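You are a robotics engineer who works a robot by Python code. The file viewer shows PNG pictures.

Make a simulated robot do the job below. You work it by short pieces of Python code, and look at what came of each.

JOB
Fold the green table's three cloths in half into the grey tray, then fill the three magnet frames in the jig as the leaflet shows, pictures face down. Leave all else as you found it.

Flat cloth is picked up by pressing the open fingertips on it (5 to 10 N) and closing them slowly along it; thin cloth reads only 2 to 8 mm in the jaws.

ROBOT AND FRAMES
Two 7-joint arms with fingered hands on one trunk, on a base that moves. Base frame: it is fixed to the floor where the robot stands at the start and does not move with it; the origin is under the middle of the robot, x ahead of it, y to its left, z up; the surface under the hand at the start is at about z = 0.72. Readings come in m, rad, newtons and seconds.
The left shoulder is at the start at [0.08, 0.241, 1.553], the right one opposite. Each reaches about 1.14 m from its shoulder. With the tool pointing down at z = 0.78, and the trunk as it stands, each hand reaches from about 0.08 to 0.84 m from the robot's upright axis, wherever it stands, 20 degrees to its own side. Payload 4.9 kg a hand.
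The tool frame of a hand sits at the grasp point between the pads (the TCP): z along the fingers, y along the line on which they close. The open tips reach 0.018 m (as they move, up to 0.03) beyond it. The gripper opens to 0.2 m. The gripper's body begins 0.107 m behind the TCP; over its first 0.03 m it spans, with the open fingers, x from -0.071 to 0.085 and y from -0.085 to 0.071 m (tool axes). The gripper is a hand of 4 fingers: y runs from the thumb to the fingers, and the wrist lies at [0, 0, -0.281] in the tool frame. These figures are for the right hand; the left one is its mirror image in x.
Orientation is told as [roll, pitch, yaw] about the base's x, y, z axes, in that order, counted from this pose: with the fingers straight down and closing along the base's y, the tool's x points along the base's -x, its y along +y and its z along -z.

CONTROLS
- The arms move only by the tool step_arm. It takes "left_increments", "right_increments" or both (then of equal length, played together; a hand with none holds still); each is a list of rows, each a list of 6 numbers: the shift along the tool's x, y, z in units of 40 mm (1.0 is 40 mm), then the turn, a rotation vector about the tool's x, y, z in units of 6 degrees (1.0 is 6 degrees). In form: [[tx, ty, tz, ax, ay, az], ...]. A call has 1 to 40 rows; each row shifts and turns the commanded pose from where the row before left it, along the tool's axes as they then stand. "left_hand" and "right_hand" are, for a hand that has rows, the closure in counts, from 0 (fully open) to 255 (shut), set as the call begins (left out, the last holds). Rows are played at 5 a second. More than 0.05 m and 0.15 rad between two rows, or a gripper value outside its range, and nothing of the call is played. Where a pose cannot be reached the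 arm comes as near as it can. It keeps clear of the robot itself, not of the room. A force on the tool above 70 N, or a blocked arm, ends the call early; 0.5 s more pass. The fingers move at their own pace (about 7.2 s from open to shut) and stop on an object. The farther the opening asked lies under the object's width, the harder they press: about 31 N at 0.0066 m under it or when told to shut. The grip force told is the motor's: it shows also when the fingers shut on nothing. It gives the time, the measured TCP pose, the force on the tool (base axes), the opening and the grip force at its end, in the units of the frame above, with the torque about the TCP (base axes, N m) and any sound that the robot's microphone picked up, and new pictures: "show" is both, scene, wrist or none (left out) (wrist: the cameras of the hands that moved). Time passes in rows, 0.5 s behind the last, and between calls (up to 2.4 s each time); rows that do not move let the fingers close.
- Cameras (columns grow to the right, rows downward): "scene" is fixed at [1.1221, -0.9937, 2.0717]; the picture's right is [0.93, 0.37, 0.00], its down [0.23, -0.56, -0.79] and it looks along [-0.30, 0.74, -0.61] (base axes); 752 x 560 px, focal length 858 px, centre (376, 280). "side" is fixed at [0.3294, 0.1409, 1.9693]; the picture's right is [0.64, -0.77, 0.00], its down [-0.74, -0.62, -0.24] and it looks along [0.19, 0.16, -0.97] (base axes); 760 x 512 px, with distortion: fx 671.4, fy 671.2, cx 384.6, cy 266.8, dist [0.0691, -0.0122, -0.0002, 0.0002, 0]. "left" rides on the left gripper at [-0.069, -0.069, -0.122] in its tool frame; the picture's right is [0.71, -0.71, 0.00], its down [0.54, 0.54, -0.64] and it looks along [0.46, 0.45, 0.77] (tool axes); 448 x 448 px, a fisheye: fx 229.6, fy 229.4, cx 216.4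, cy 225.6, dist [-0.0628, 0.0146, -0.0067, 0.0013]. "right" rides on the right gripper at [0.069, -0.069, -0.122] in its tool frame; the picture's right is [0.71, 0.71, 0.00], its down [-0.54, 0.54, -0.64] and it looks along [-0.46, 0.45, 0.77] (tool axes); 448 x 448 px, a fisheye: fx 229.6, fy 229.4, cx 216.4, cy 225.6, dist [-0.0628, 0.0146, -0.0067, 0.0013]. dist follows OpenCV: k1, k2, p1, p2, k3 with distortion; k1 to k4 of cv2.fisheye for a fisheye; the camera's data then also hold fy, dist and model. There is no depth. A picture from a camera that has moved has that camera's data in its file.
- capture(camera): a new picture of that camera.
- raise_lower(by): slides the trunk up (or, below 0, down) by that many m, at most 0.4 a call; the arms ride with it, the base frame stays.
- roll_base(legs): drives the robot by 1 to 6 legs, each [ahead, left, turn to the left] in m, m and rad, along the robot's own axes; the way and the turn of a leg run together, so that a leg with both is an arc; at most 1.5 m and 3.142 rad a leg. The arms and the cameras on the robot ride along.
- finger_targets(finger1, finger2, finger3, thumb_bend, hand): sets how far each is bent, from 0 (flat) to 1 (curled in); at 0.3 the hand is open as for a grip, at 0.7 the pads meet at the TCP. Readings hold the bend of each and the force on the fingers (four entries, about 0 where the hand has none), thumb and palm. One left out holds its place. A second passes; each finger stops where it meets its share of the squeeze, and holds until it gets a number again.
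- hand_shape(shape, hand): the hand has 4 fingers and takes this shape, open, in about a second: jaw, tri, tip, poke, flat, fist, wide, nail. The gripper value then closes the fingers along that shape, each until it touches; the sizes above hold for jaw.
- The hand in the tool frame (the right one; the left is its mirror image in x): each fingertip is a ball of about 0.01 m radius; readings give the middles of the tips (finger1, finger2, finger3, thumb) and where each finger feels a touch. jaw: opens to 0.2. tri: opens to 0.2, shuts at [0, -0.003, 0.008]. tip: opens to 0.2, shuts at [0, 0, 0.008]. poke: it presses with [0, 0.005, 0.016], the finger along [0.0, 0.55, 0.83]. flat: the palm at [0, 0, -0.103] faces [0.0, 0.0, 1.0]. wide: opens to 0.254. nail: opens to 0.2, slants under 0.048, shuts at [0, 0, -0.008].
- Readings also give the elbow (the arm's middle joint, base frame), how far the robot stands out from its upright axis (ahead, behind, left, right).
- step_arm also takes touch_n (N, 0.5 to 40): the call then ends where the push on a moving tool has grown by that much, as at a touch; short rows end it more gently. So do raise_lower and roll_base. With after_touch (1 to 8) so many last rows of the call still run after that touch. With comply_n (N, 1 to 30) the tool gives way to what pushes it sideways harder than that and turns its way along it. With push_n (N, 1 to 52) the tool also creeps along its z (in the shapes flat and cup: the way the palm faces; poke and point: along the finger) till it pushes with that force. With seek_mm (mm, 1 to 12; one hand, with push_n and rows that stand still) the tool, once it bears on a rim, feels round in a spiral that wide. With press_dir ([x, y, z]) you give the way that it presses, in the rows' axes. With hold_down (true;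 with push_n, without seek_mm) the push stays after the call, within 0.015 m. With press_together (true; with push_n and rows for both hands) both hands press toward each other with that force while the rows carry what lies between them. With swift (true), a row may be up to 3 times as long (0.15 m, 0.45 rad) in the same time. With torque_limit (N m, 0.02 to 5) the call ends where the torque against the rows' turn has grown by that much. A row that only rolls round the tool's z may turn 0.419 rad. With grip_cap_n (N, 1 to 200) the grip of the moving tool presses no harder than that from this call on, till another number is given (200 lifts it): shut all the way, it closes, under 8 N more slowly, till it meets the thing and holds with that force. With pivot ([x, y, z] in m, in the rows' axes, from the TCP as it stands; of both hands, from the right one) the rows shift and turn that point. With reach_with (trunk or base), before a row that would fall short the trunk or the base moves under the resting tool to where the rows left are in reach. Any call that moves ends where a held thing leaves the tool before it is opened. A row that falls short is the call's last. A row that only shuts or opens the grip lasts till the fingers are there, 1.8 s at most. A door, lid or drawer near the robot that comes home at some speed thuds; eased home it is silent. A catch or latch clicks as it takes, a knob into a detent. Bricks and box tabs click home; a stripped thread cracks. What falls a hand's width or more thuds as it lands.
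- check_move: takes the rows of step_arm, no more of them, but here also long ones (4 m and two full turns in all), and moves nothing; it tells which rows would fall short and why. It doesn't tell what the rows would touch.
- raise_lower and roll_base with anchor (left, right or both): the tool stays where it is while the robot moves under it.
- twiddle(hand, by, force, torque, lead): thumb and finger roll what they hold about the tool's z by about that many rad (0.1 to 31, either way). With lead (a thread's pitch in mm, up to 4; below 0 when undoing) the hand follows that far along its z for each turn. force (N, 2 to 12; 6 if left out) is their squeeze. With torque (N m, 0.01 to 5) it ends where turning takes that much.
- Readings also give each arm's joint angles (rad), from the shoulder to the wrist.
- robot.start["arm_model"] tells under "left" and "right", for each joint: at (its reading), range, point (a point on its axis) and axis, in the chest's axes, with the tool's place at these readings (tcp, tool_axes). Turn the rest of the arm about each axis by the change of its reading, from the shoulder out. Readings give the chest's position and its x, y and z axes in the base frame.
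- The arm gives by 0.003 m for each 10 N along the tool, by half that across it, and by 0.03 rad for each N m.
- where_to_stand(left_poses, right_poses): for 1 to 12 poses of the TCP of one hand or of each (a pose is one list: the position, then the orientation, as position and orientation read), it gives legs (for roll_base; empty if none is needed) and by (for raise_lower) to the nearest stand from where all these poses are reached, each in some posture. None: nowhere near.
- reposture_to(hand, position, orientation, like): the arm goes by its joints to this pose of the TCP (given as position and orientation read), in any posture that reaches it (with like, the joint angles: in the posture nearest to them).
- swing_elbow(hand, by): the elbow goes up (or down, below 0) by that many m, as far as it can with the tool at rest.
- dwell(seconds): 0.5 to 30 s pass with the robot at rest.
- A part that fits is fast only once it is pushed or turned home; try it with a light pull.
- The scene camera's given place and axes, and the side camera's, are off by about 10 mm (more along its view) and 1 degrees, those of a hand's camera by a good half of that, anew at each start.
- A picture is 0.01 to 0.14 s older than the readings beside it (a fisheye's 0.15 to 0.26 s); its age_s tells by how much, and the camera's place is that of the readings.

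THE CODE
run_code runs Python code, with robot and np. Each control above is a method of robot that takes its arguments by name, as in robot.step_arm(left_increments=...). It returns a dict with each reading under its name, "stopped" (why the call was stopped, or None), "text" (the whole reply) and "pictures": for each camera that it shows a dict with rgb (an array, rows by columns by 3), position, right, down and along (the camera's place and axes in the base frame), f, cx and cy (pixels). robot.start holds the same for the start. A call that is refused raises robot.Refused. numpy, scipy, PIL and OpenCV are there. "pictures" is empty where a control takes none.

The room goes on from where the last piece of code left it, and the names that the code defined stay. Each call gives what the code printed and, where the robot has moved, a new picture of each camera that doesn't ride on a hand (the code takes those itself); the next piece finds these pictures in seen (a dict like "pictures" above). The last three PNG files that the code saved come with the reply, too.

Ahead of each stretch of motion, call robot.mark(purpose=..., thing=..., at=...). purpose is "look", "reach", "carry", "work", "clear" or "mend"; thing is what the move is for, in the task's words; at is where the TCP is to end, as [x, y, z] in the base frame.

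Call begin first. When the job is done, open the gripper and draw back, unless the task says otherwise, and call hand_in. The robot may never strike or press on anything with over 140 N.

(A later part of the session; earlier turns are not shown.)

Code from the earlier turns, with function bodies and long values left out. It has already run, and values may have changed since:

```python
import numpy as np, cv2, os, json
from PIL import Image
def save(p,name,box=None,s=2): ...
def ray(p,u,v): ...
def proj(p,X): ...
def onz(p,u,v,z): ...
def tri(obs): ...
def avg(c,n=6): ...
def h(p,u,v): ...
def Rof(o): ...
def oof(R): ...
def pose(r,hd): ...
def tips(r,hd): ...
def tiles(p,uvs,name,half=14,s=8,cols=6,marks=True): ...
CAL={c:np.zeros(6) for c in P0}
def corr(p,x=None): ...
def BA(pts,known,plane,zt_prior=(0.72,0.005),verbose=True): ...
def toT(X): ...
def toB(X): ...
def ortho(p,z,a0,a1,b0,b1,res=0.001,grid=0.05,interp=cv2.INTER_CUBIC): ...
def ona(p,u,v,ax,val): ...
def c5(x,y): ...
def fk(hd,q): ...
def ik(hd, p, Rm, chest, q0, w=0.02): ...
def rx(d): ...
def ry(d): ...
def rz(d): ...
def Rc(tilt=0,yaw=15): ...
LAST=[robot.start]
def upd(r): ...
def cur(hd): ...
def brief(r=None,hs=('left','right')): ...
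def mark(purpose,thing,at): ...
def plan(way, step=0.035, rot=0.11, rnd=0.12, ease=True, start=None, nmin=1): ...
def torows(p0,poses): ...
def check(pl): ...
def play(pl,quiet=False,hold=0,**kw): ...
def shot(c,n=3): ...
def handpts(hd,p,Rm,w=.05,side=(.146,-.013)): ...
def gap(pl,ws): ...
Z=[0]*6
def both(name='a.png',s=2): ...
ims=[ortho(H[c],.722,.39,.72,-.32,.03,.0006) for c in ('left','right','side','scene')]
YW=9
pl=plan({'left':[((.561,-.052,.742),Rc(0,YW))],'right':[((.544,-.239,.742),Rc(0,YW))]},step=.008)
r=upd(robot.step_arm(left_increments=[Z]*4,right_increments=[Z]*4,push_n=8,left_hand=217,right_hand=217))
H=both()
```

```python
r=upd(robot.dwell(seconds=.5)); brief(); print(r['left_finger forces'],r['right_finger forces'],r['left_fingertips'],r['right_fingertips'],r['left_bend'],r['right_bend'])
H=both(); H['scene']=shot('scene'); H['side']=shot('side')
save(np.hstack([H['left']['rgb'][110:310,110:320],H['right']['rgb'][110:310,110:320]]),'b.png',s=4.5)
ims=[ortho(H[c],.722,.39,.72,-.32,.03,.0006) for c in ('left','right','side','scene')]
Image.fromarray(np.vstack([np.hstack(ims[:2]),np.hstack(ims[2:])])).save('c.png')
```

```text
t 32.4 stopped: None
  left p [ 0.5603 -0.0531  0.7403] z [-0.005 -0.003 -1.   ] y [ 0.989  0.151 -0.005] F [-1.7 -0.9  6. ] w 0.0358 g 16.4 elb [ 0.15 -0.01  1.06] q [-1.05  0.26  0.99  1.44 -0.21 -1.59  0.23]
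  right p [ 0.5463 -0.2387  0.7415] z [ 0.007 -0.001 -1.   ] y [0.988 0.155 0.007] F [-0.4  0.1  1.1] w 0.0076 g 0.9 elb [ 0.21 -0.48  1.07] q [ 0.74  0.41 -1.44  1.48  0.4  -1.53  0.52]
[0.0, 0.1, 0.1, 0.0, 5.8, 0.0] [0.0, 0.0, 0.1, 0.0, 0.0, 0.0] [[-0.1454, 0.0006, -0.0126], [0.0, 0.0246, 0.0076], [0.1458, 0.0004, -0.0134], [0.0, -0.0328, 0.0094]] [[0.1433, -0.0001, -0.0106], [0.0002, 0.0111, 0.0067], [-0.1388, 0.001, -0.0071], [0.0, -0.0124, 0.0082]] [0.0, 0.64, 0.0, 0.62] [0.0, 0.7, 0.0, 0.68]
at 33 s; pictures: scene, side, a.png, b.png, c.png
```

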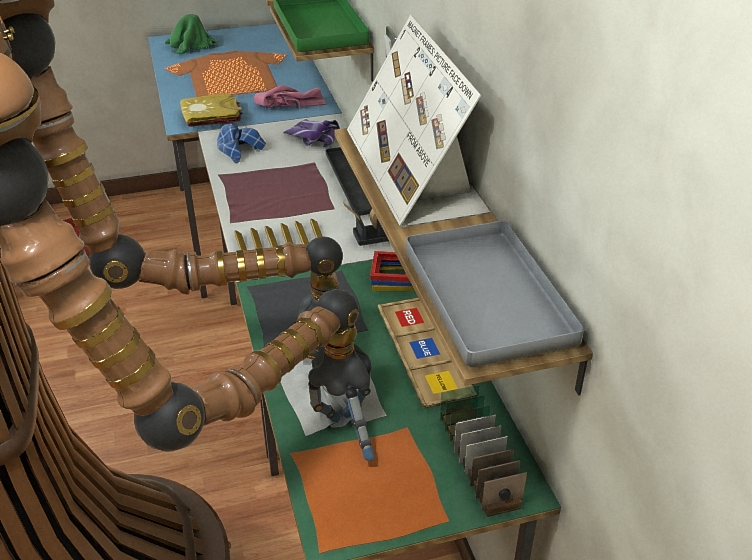

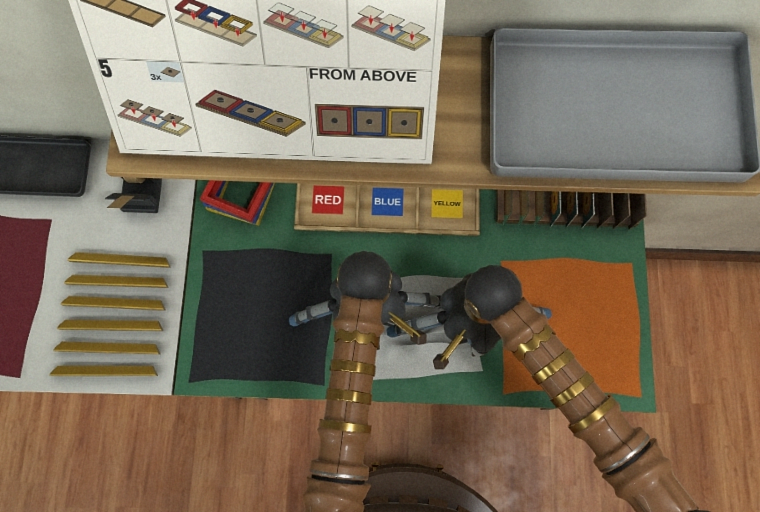

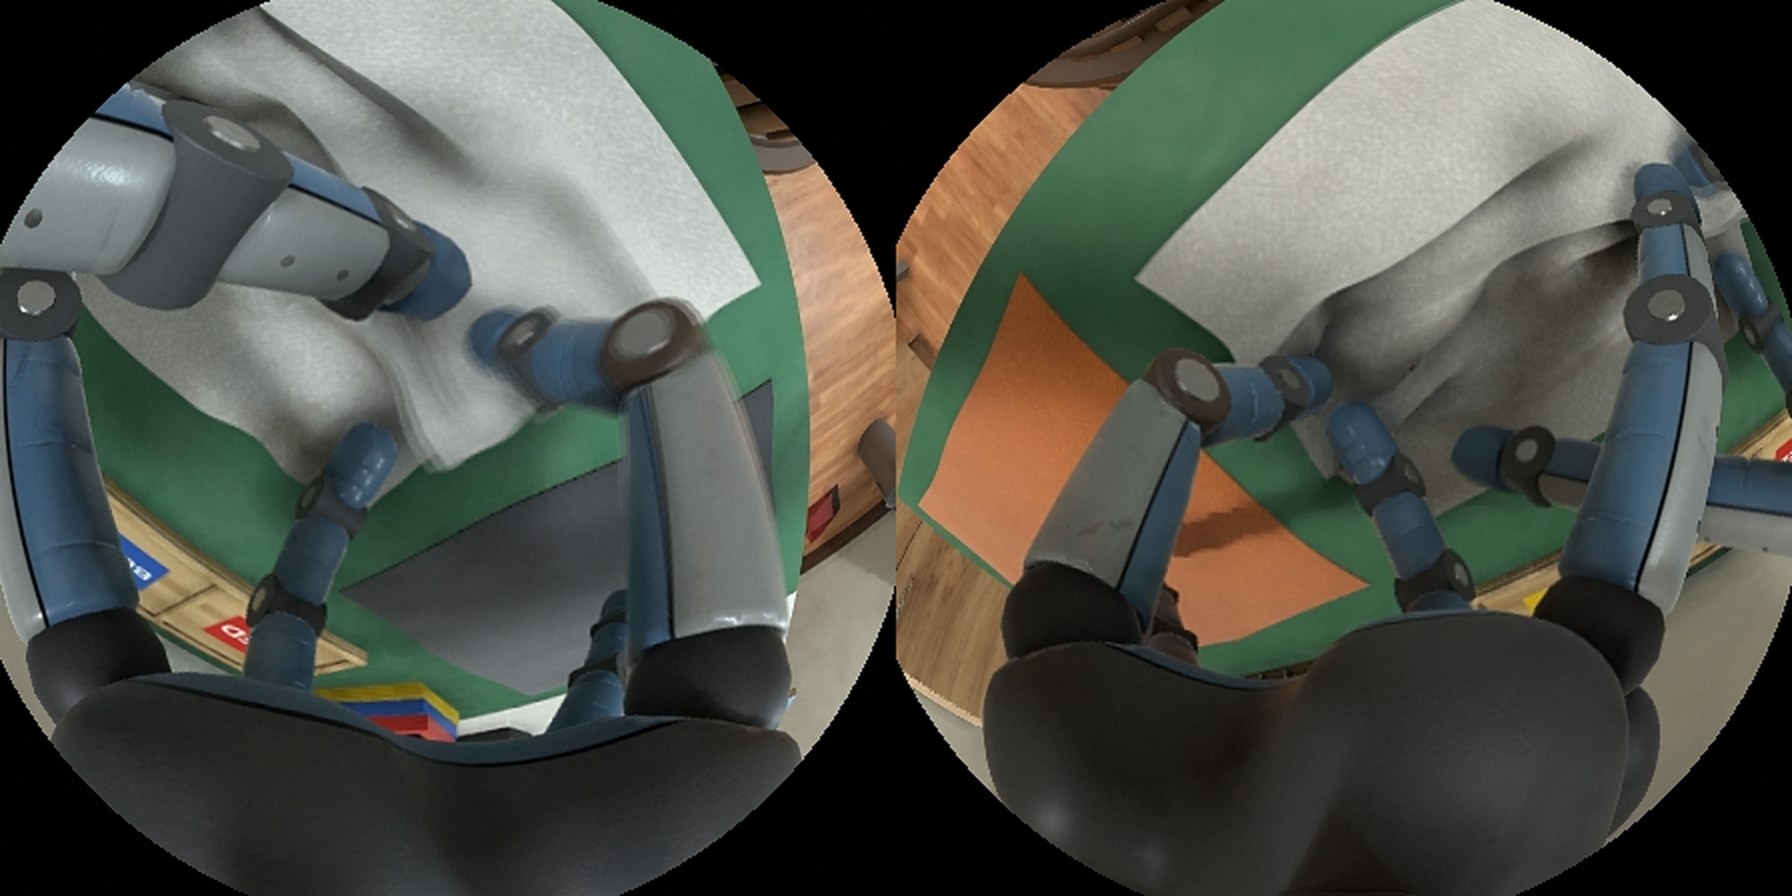

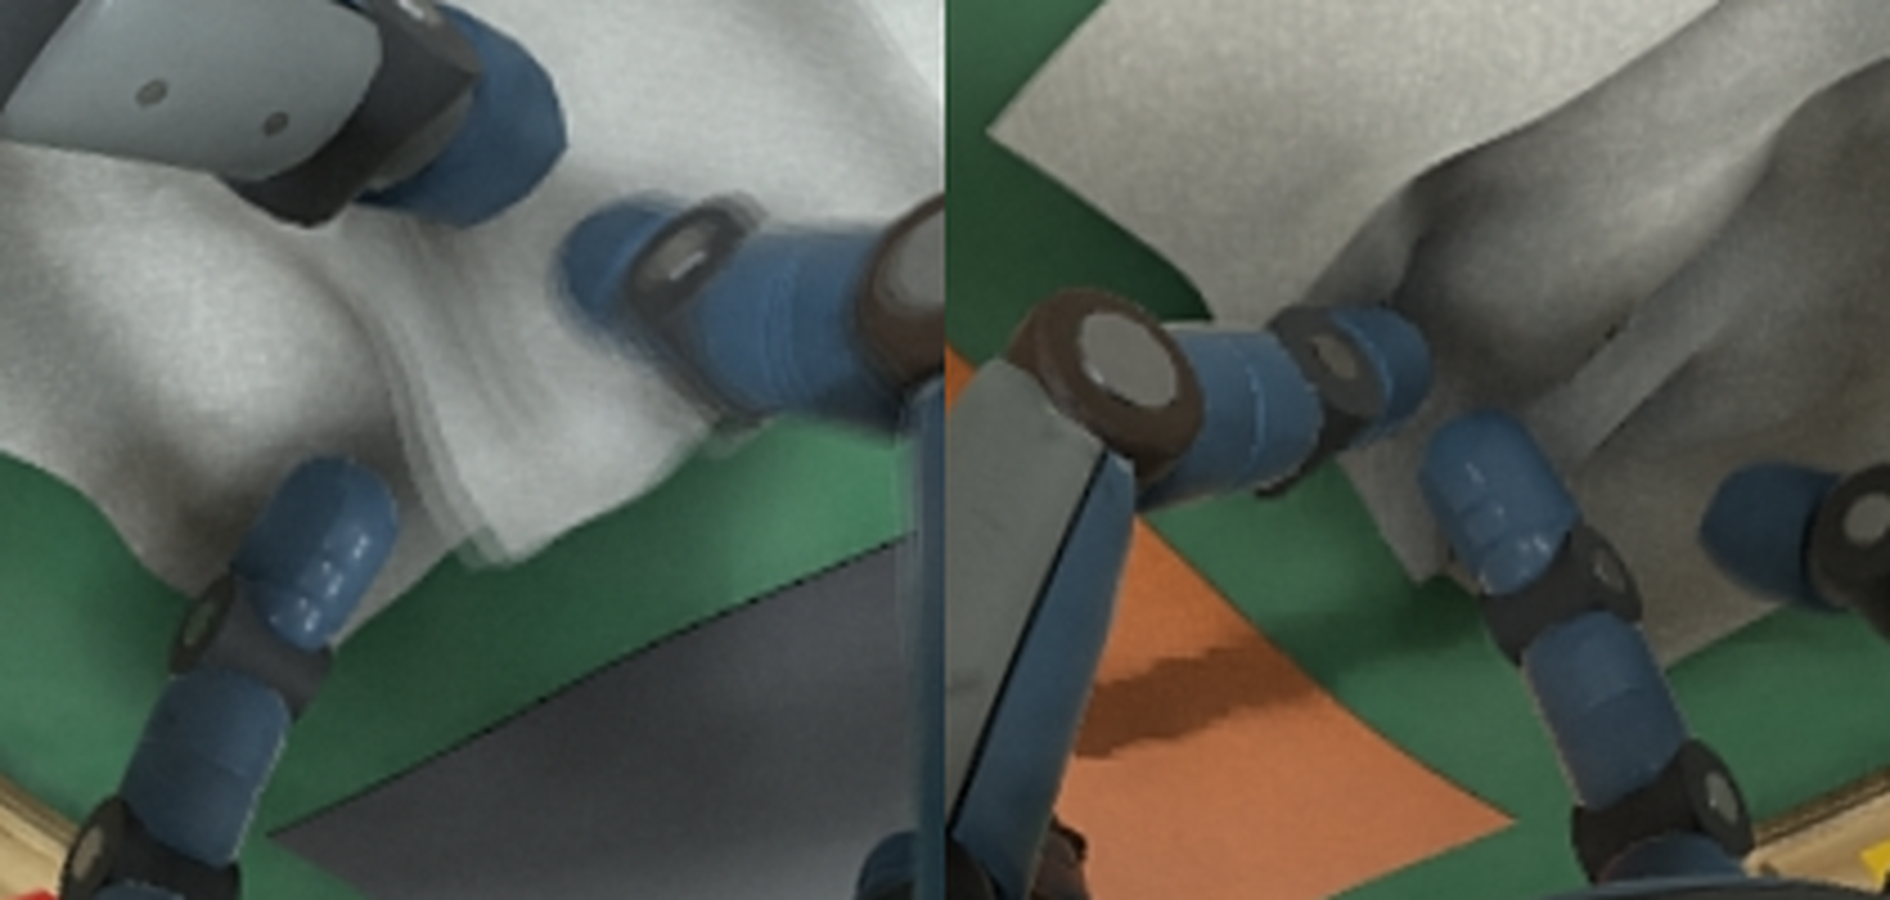

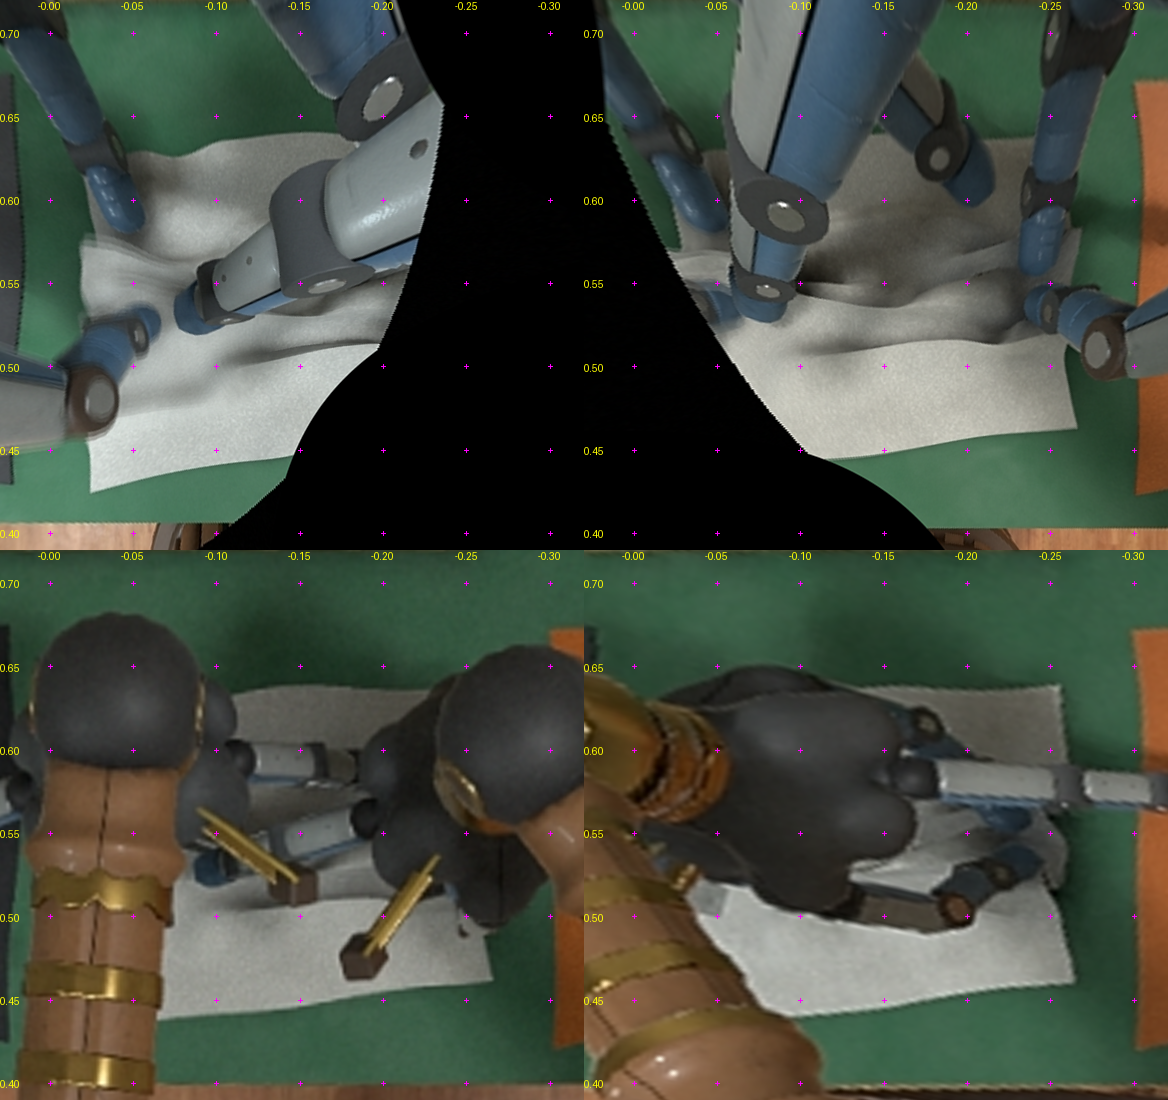

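```python
def up(mm): return [0,0,-mm/40,0,0,0]
def fing(r=None,hs=('left','right')):
    r=r or LAST[0]
    for hd in hs: print('  ',hd,'ff',r[hd+'_finger forces'],'tips',r[hd+'_fingertips'])
r=upd(robot.step_arm(left_increments=[up(2.5)]+[Z]*10,left_hand=255,grip_cap_n=7)); brief(); fing()
H=both()
save(np.hstack([H['left']['rgb'][110:310,110:320],H['right']['rgb'][110:310,110:320]]),'b.png',s=4.5)
```

```text
t 35.2 stopped: None
  left p [ 0.5613 -0.0525  0.7399] z [ 0.004 -0.001 -1.   ] y [0.989 0.151 0.004] F [0.2 0.4 1.1] w 0.0101 g 6.9 elb [ 0.15 -0.01  1.06] q [-1.06  0.25  0.99  1.45 -0.2  -1.58  0.24]
  right p [ 0.5467 -0.2386  0.7414] z [ 0.007 -0.001 -1.   ] y [0.988 0.155 0.007] F [-0.2  0.5  1.5] w 0.0076 g 0.4 elb [ 0.21 -0.48  1.07] q [ 0.74  0.4  -1.44  1.48  0.39 -1.53  0.52]
  >> left joints allow a turn about the tool's z of: [3.316, -3.665]
   left ff [0.0, 0.0, 0.0, 0.1, 0.0, 0.1] tips [[-0.1158, 0.0002, 0.0062], [-0.0001, 0.0014, 0.0039], [0.1161, 0.0004, 0.0056], [0.0001, -0.0173, 0.007]]
   right ff [0.1, 0.0, 0.1, 0.1, 0.1, 0.0] tips [[0.1433, -0.0001, -0.0106], [0.0002, 0.0111, 0.0067], [-0.1388, 0.001, -0.0071], [0.0, -0.0124, 0.0082]]
at 35 s; pictures: scene, side, a.png, b.png
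```

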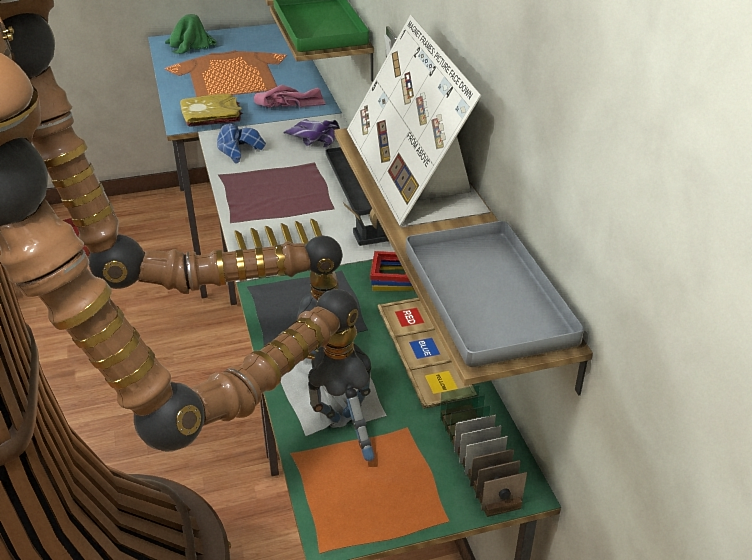

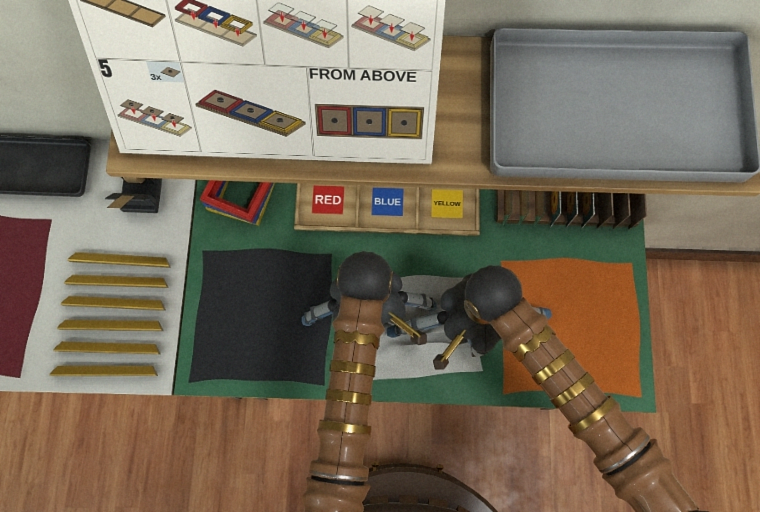

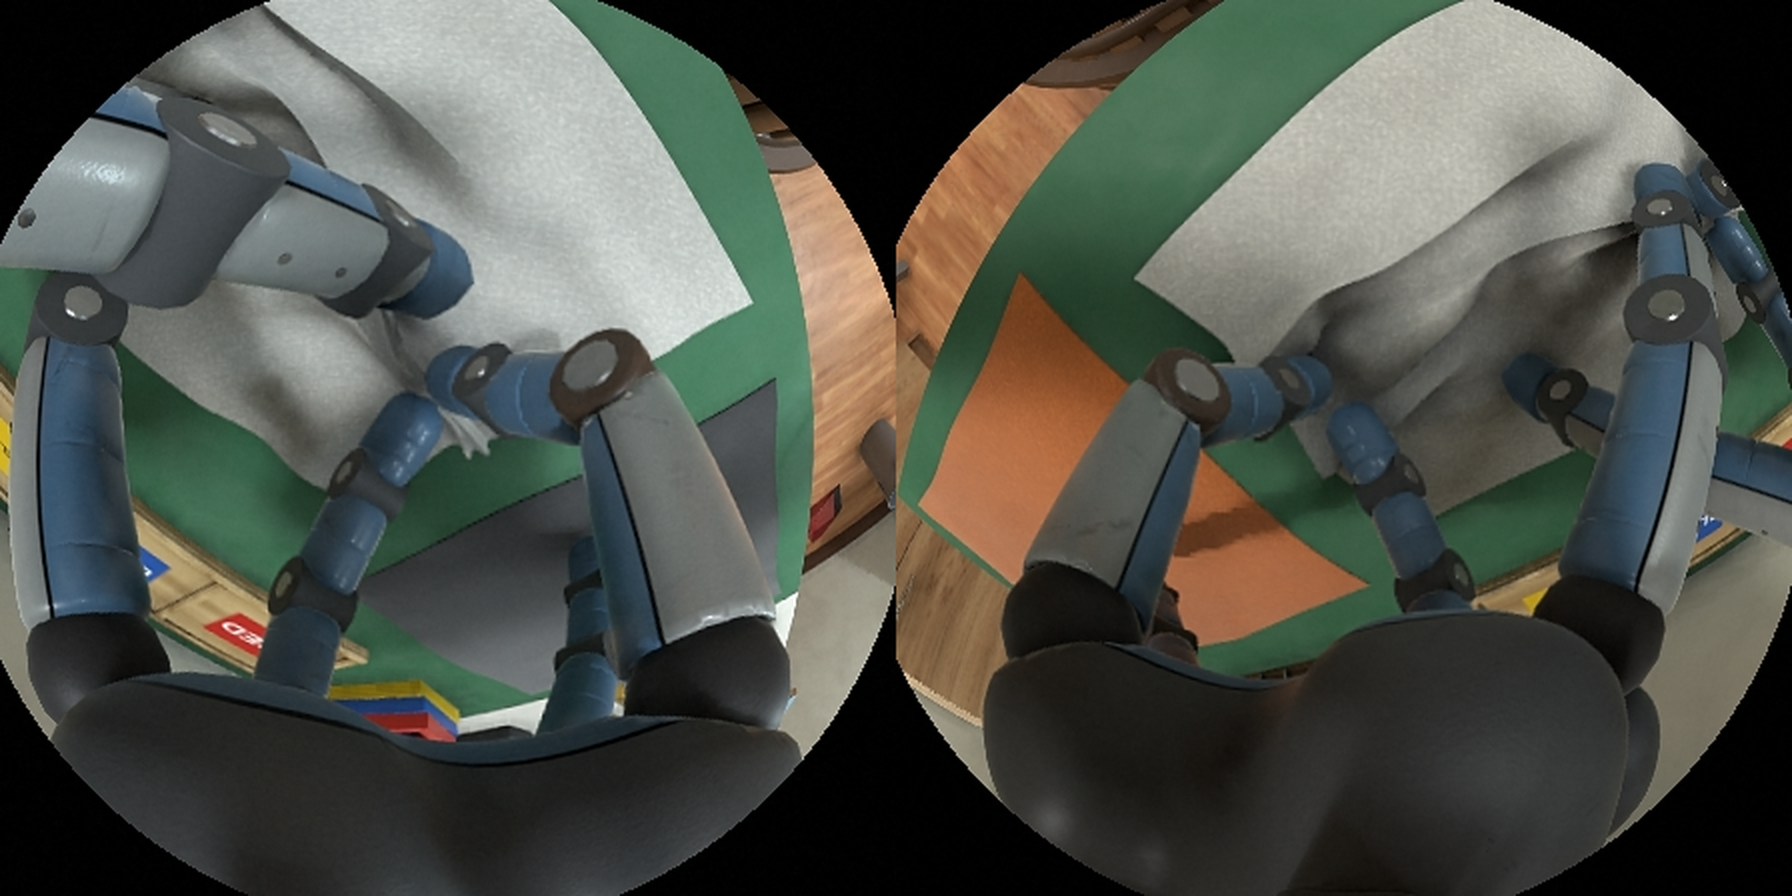

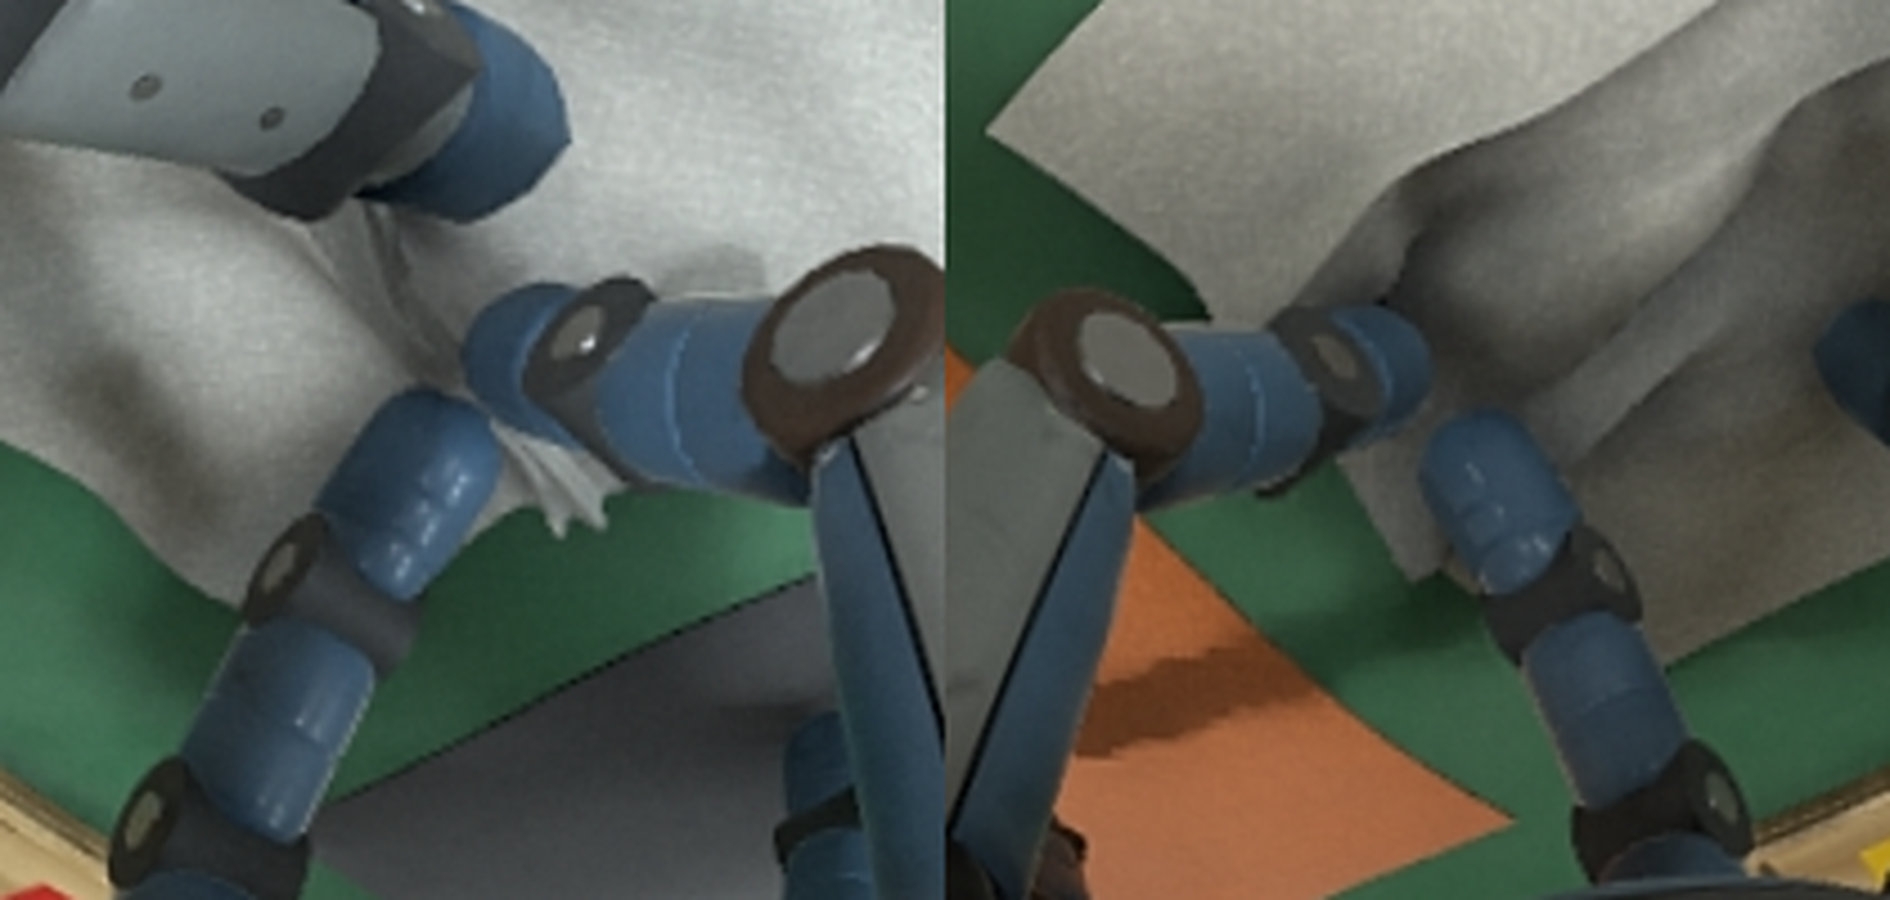

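```python
mark('mend','white cloth',[.555,-.146,.76])
r=upd(robot.step_arm(left_increments=[Z]*4,right_increments=[Z]*4,push_n=4)); brief()
pL,RL=cur('left'); pR,RR=cur('right')
pl=plan({'left':[(pL+[.021,0,0],RL)],'right':[(pR+[.003,0,0],RR)]},step=.002,ease=False)
print(len(pl['left'][0]))
r=play(pl,hold=4,left_hand=160,right_hand=135,push_n=4); fing()
H=both(); H['scene']=shot('scene'); H['side']=shot('side')
ims=[ortho(H[c],.722,.39,.72,-.32,.03,.0006) for c in ('left','right','side','scene')]
Image.fromarray(np.vstack([np.hstack(ims[:2]),np.hstack(ims[2:])])).save('c.png')
```

```text
t 36.2 stopped: None
  left p [ 0.5612 -0.0526  0.7394] z [ 0.004 -0.001 -1.   ] y [0.989 0.151 0.004] F [0.3 0.8 3. ] w 0.0103 g 6.8 elb [ 0.15 -0.01  1.06] q [-1.06  0.25  0.98  1.45 -0.21 -1.58  0.24]
  right p [ 0.5465 -0.2387  0.7401] z [ 0.007 -0.001 -1.   ] y [0.988 0.155 0.007] F [-0.7  1.1  3.8] w 0.0076 g 0.9 elb [ 0.21 -0.48  1.07] q [ 0.74  0.4  -1.44  1.48  0.39 -1.53  0.52]
  >> left joints allow a turn about the tool's z of: [3.316, -3.665]
  >> right joints allow a turn about the tool's z of: [2.793, -4.189]
11
t 39.7 stopped: None
  left p [ 0.5828 -0.0525  0.74  ] z [ 0.007 -0.001 -1.   ] y [0.989 0.151 0.007] F [0.9 0.8 2.7] w 0.0745 g 0.1 elb [ 0.17 -0.02  1.06] q [-0.99  0.31  0.97  1.39 -0.25 -1.56  0.2 ]
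  right p [ 0.5493 -0.2385  0.7405] z [ 0.002 -0.002 -1.   ] y [0.988 0.155 0.002] F [-2.8 -0.1  6.8] w 0.0925 g 0.0 elb [ 0.21 -0.48  1.08] q [ 0.72  0.41 -1.43  1.47  0.4  -1.53  0.52]
  >> left joints allow a turn about the tool's z of: [3.316, -3.491]
  >> right joints allow a turn about the tool's z of: [2.793, -4.189]
   left ff [0.0, 0.7, 0.0, 0.0, 0.2, 0.0] tips [[-0.1468, 0.0, -0.0126], [0.0001, 0.0479, 0.0085], [0.1461, 0.0003, -0.013], [0.0003, -0.0464, 0.0081]]
   right ff [0.0, 0.0, 0.0, 0.0, 0.0, 0.1] tips [[0.1443, 0.0001, -0.0125], [-0.0005, 0.0576, 0.0093], [-0.1462, 0.0, -0.013], [-0.0003, -0.0572, 0.0086]]
at 40 s; pictures: scene, side, a.png, c.png
```

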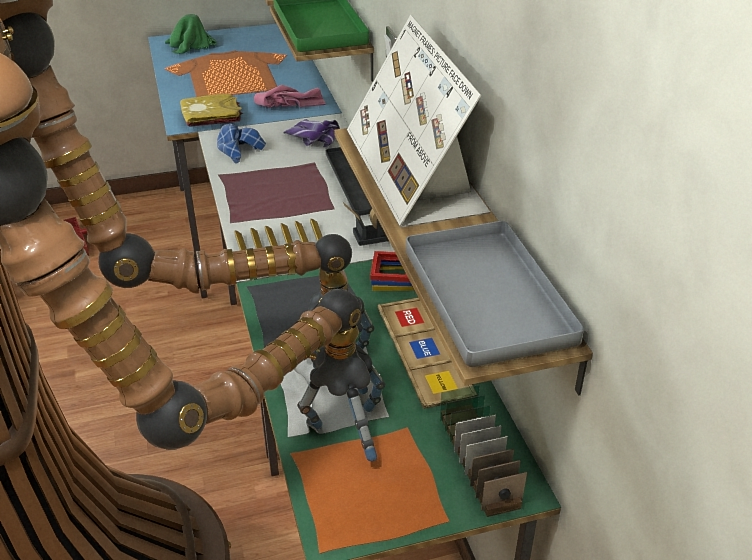

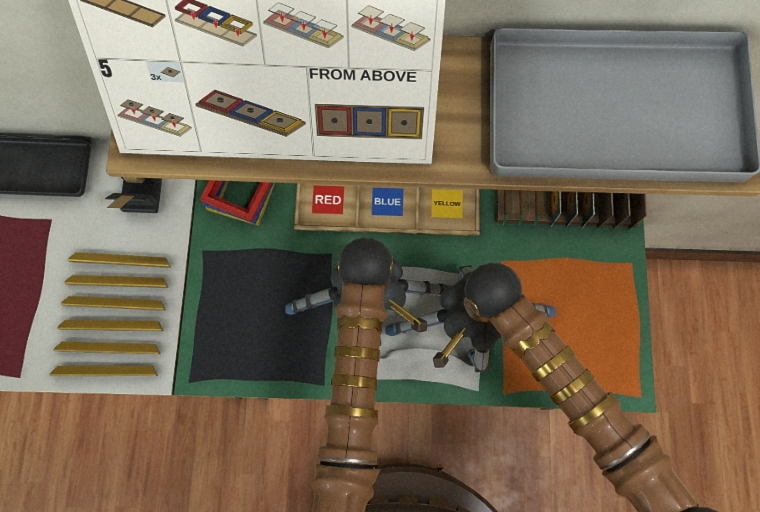

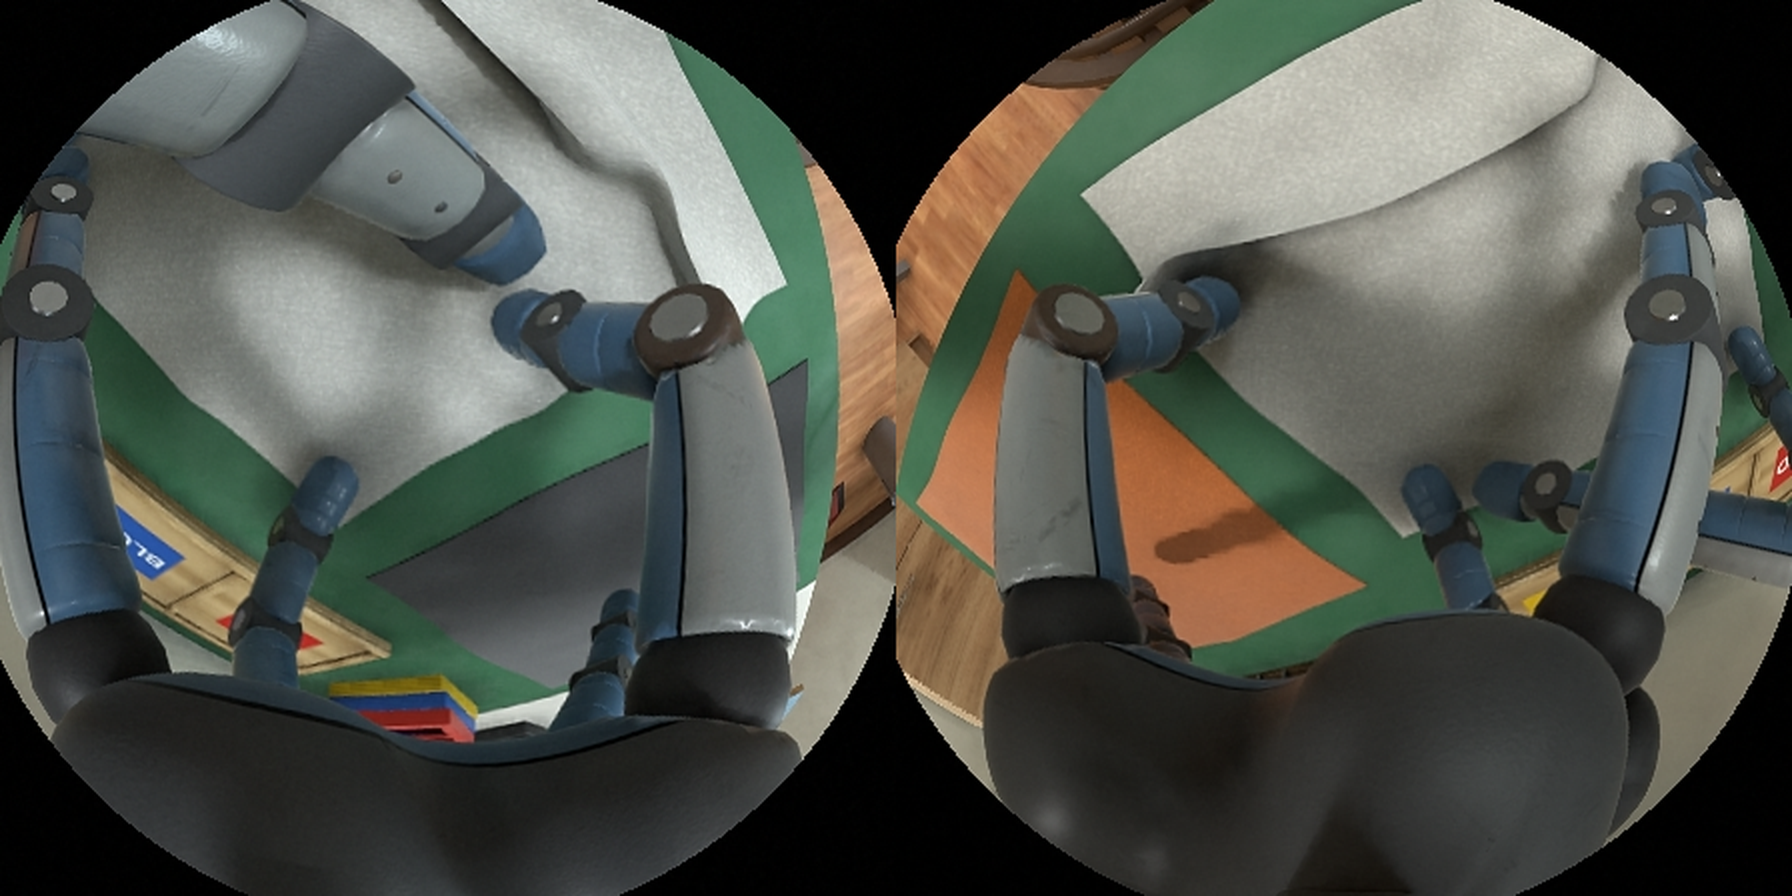

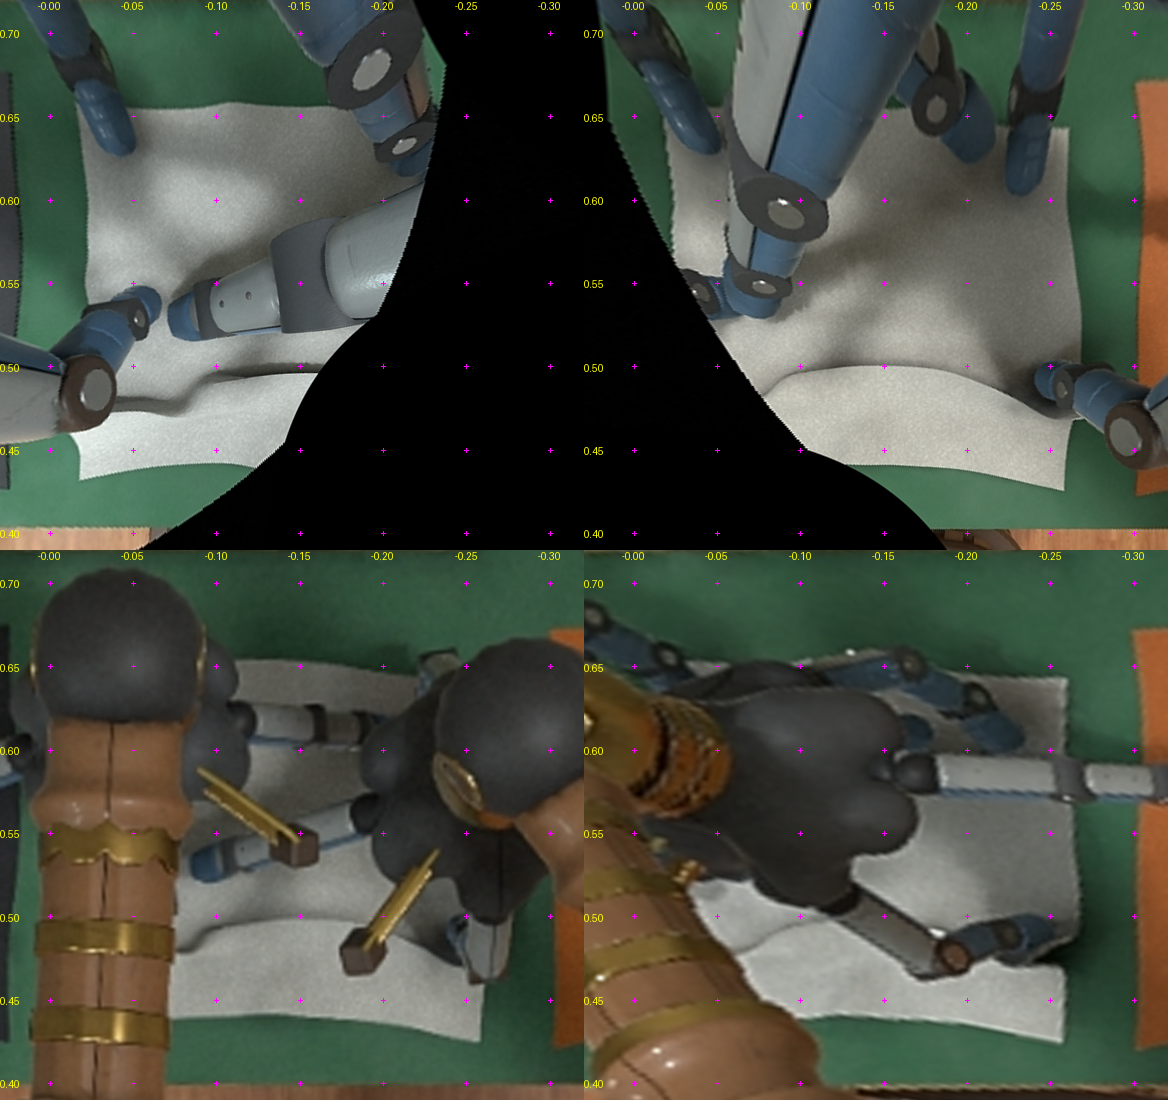

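```python
pL,RL=cur('left'); pR,RR=cur('right')
pl=plan({'left':[(pL+[.032,0,0],RL)],'right':[(pR+[.035,0,0],RR)]},step=.005,ease=False)
r=play(pl,push_n=5); fing()
def o4(name='c.png',box=(.39,.72,-.32,.03),z=.722,res=.0006):
    H={c:shot(c) for c in CAL}
    ims=[ortho(H[c],z,*box,res) for c in ('left','right','side','scene')]
    Image.fromarray(np.vstack([np.hstack(ims[:2]),np.hstack(ims[2:])])).save(name); return H
H=o4()
```

```text
t 41.8 stopped: None
  left p [ 0.6141 -0.0521  0.7398] z [ 0.002 -0.002 -1.   ] y [0.989 0.151 0.002] F [-3.  -1.3  5. ] w 0.0742 g 0.0 elb [ 0.2  -0.04  1.08] q [-0.88  0.4   0.94  1.28 -0.32 -1.52  0.15]
  right p [ 0.5836 -0.2386  0.7395] z [ 0.005  0.001 -1.   ] y [0.988 0.155 0.005] F [-5.5  0.7  6.7] w 0.0943 g 0.1 elb [ 0.25 -0.48  1.09] q [ 0.6   0.48 -1.35  1.37  0.46 -1.49  0.52]
  >> left joints allow a turn about the tool's z of: [3.316, -3.316]
  >> right joints allow a turn about the tool's z of: [2.793, -4.014]
   left ff [0.1, 0.1, 0.0, 0.0, 1.8, 0.1] tips [[-0.1468, 0.0, -0.0126], [-0.0001, 0.0456, 0.0079], [0.1461, 0.0003, -0.013], [0.0008, -0.0477, 0.008]]
   right ff [0.0, 0.0, 0.0, 0.0, 1.2, 0.0] tips [[0.1443, 0.0001, -0.0125], [0.0006, 0.0556, 0.008], [-0.1462, 0.0, -0.013], [0.0005, -0.0578, 0.0077]]
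at 42 s; pictures: scene, side, c.png
```

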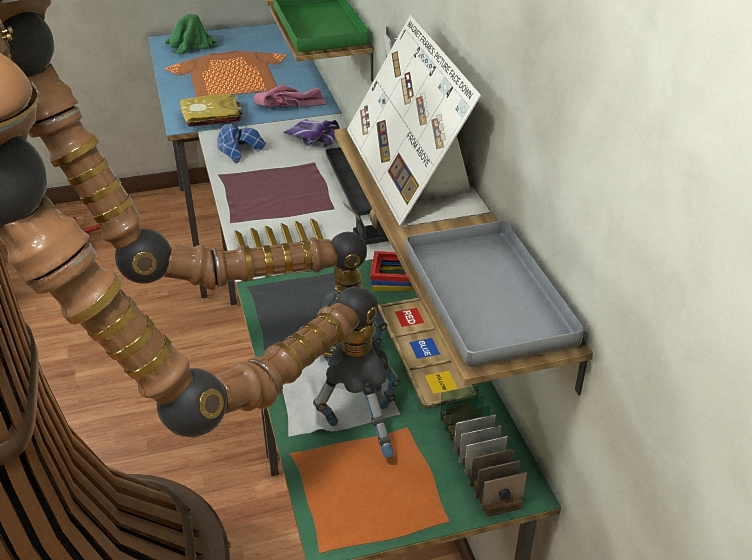

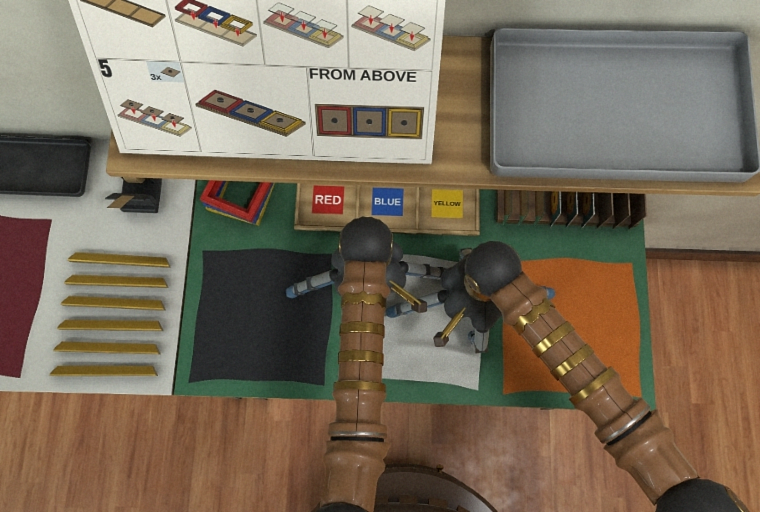

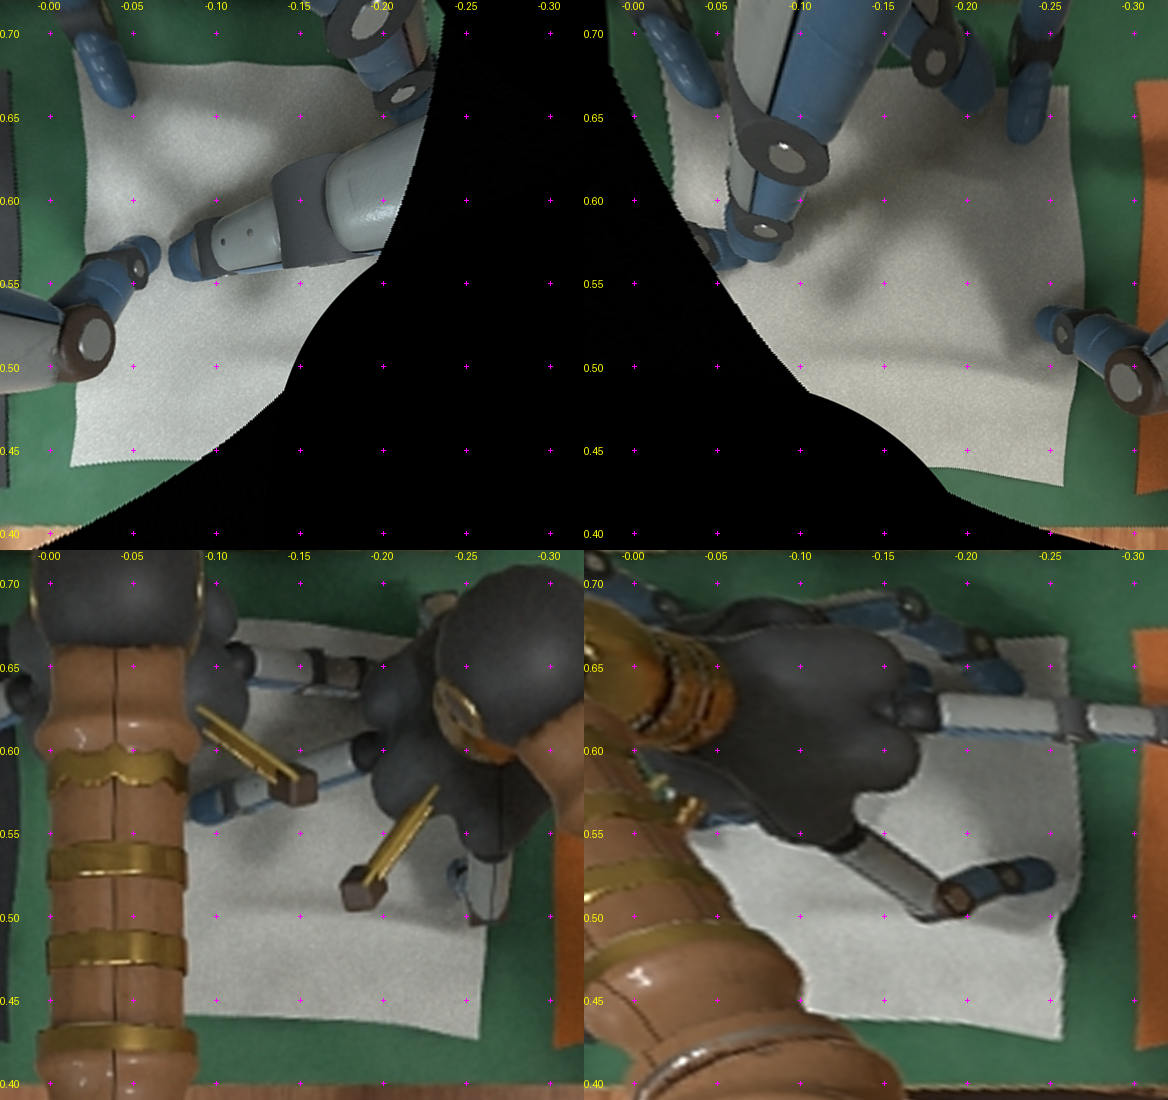

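```python
mark('reach','white cloth',[.555,-.145,.74])
pL,RL=cur('left'); pR,RR=cur('right'); Rg=Rc(0,YW)
A=np.array([.565,-.048,.742]); B=np.array([.544,-.243,.742]); U=np.array([0,0,.016])
pl=plan({'left':[(pL+U,Rg),(A+U,Rg),(A,Rg)],'right':[(pR+U,Rg),(B+U,Rg),(B,Rg)]},step=.01,rnd=.08)
print(gap(pl,[.08]))
play(pl,quiet=True,left_hand=160,right_hand=160)
r=upd(robot.step_arm(left_increments=[Z]*5,right_increments=[Z]*5,push_n=5)); brief(); fing()
r=upd(robot.step_arm(left_increments=[Z]*8,right_increments=[Z]*8,push_n=5,left_hand=223,right_hand=223,grip_cap_n=6)); brief(); fing()
H=both(); H=o4()
```

```text
[0.01  0.01  0.011 0.013 0.015 0.017 0.019 0.021 0.021 0.021]
t 45.8 stopped: None
  left p [ 0.5664 -0.0488  0.7404] z [ 0.009  0.001 -1.   ] y [0.987 0.16  0.009] F [ 0.8 -1.   6.4] w 0.0736 g 0.2 elb [ 0.15 -0.01  1.06] q [-1.02  0.25  0.96  1.44 -0.21 -1.58  0.24]
  right p [ 0.5447 -0.2429  0.7397] z [ 0.007 -0.001 -1.   ] y [0.988 0.155 0.007] F [-0.2  0.2  4.5] w 0.0745 g 0.1 elb [ 0.2  -0.48  1.07] q [ 0.76  0.39 -1.44  1.49  0.38 -1.53  0.5 ]
  >> left joints allow a turn about the tool's z of: [3.316, -3.665]
  >> right joints allow a turn about the tool's z of: [2.793, -4.189]
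   left ff [0.0, 0.0, 0.0, 0.0, 0.1, 0.0] tips [[-0.1468, 0.0, -0.0126], [-0.0001, 0.0478, 0.0084], [0.1461, 0.0003, -0.013], [-0.0003, -0.0476, 0.0088]]
   right ff [0.0, 0.1, 0.0, 0.1, 1.0, 0.0] tips [[0.1457, -0.0004, -0.0127], [-0.0006, 0.0469, 0.0079], [-0.1462, 0.0, -0.013], [0.0001, -0.0475, 0.0087]]
t 48.5 stopped: None
  left p [ 0.5654 -0.0486  0.7366] z [-0.     0.002 -1.   ] y [0.987 0.16  0.   ] F [-1.2 -0.4  5.3] w 0.0421 g 6.4 elb [ 0.15 -0.01  1.06] q [-1.01  0.26  0.96  1.43 -0.21 -1.57  0.24]
  right p [ 0.5452 -0.2427  0.7374] z [ 0.007 -0.001 -1.   ] y [0.988 0.156 0.007] F [-0.5  0.3  5. ] w 0.0301 g 6.1 elb [ 0.2  -0.48  1.07] q [ 0.75  0.39 -1.44  1.48  0.38 -1.53  0.5 ]
  >> left joints allow a turn about the tool's z of: [3.316, -3.665]
  >> right joints allow a turn about the tool's z of: [2.793, -4.189]
   left ff [0.0, 0.0, 0.0, 0.0, 3.6, 0.0] tips [[-0.1193, -0.0001, 0.0055], [-0.0003, 0.0235, 0.0038], [0.1169, -0.0004, 0.0058], [0.0001, -0.0237, 0.005]]
   right ff [0.0, 0.1, 0.0, 0.0, 0.1, 0.0] tips [[0.1153, -0.0002, 0.0066], [0.0008, 0.0178, 0.0044], [-0.115, -0.0002, 0.0062], [0.0002, -0.0187, 0.0045]]
at 49 s; pictures: scene, side, a.png, c.png
```

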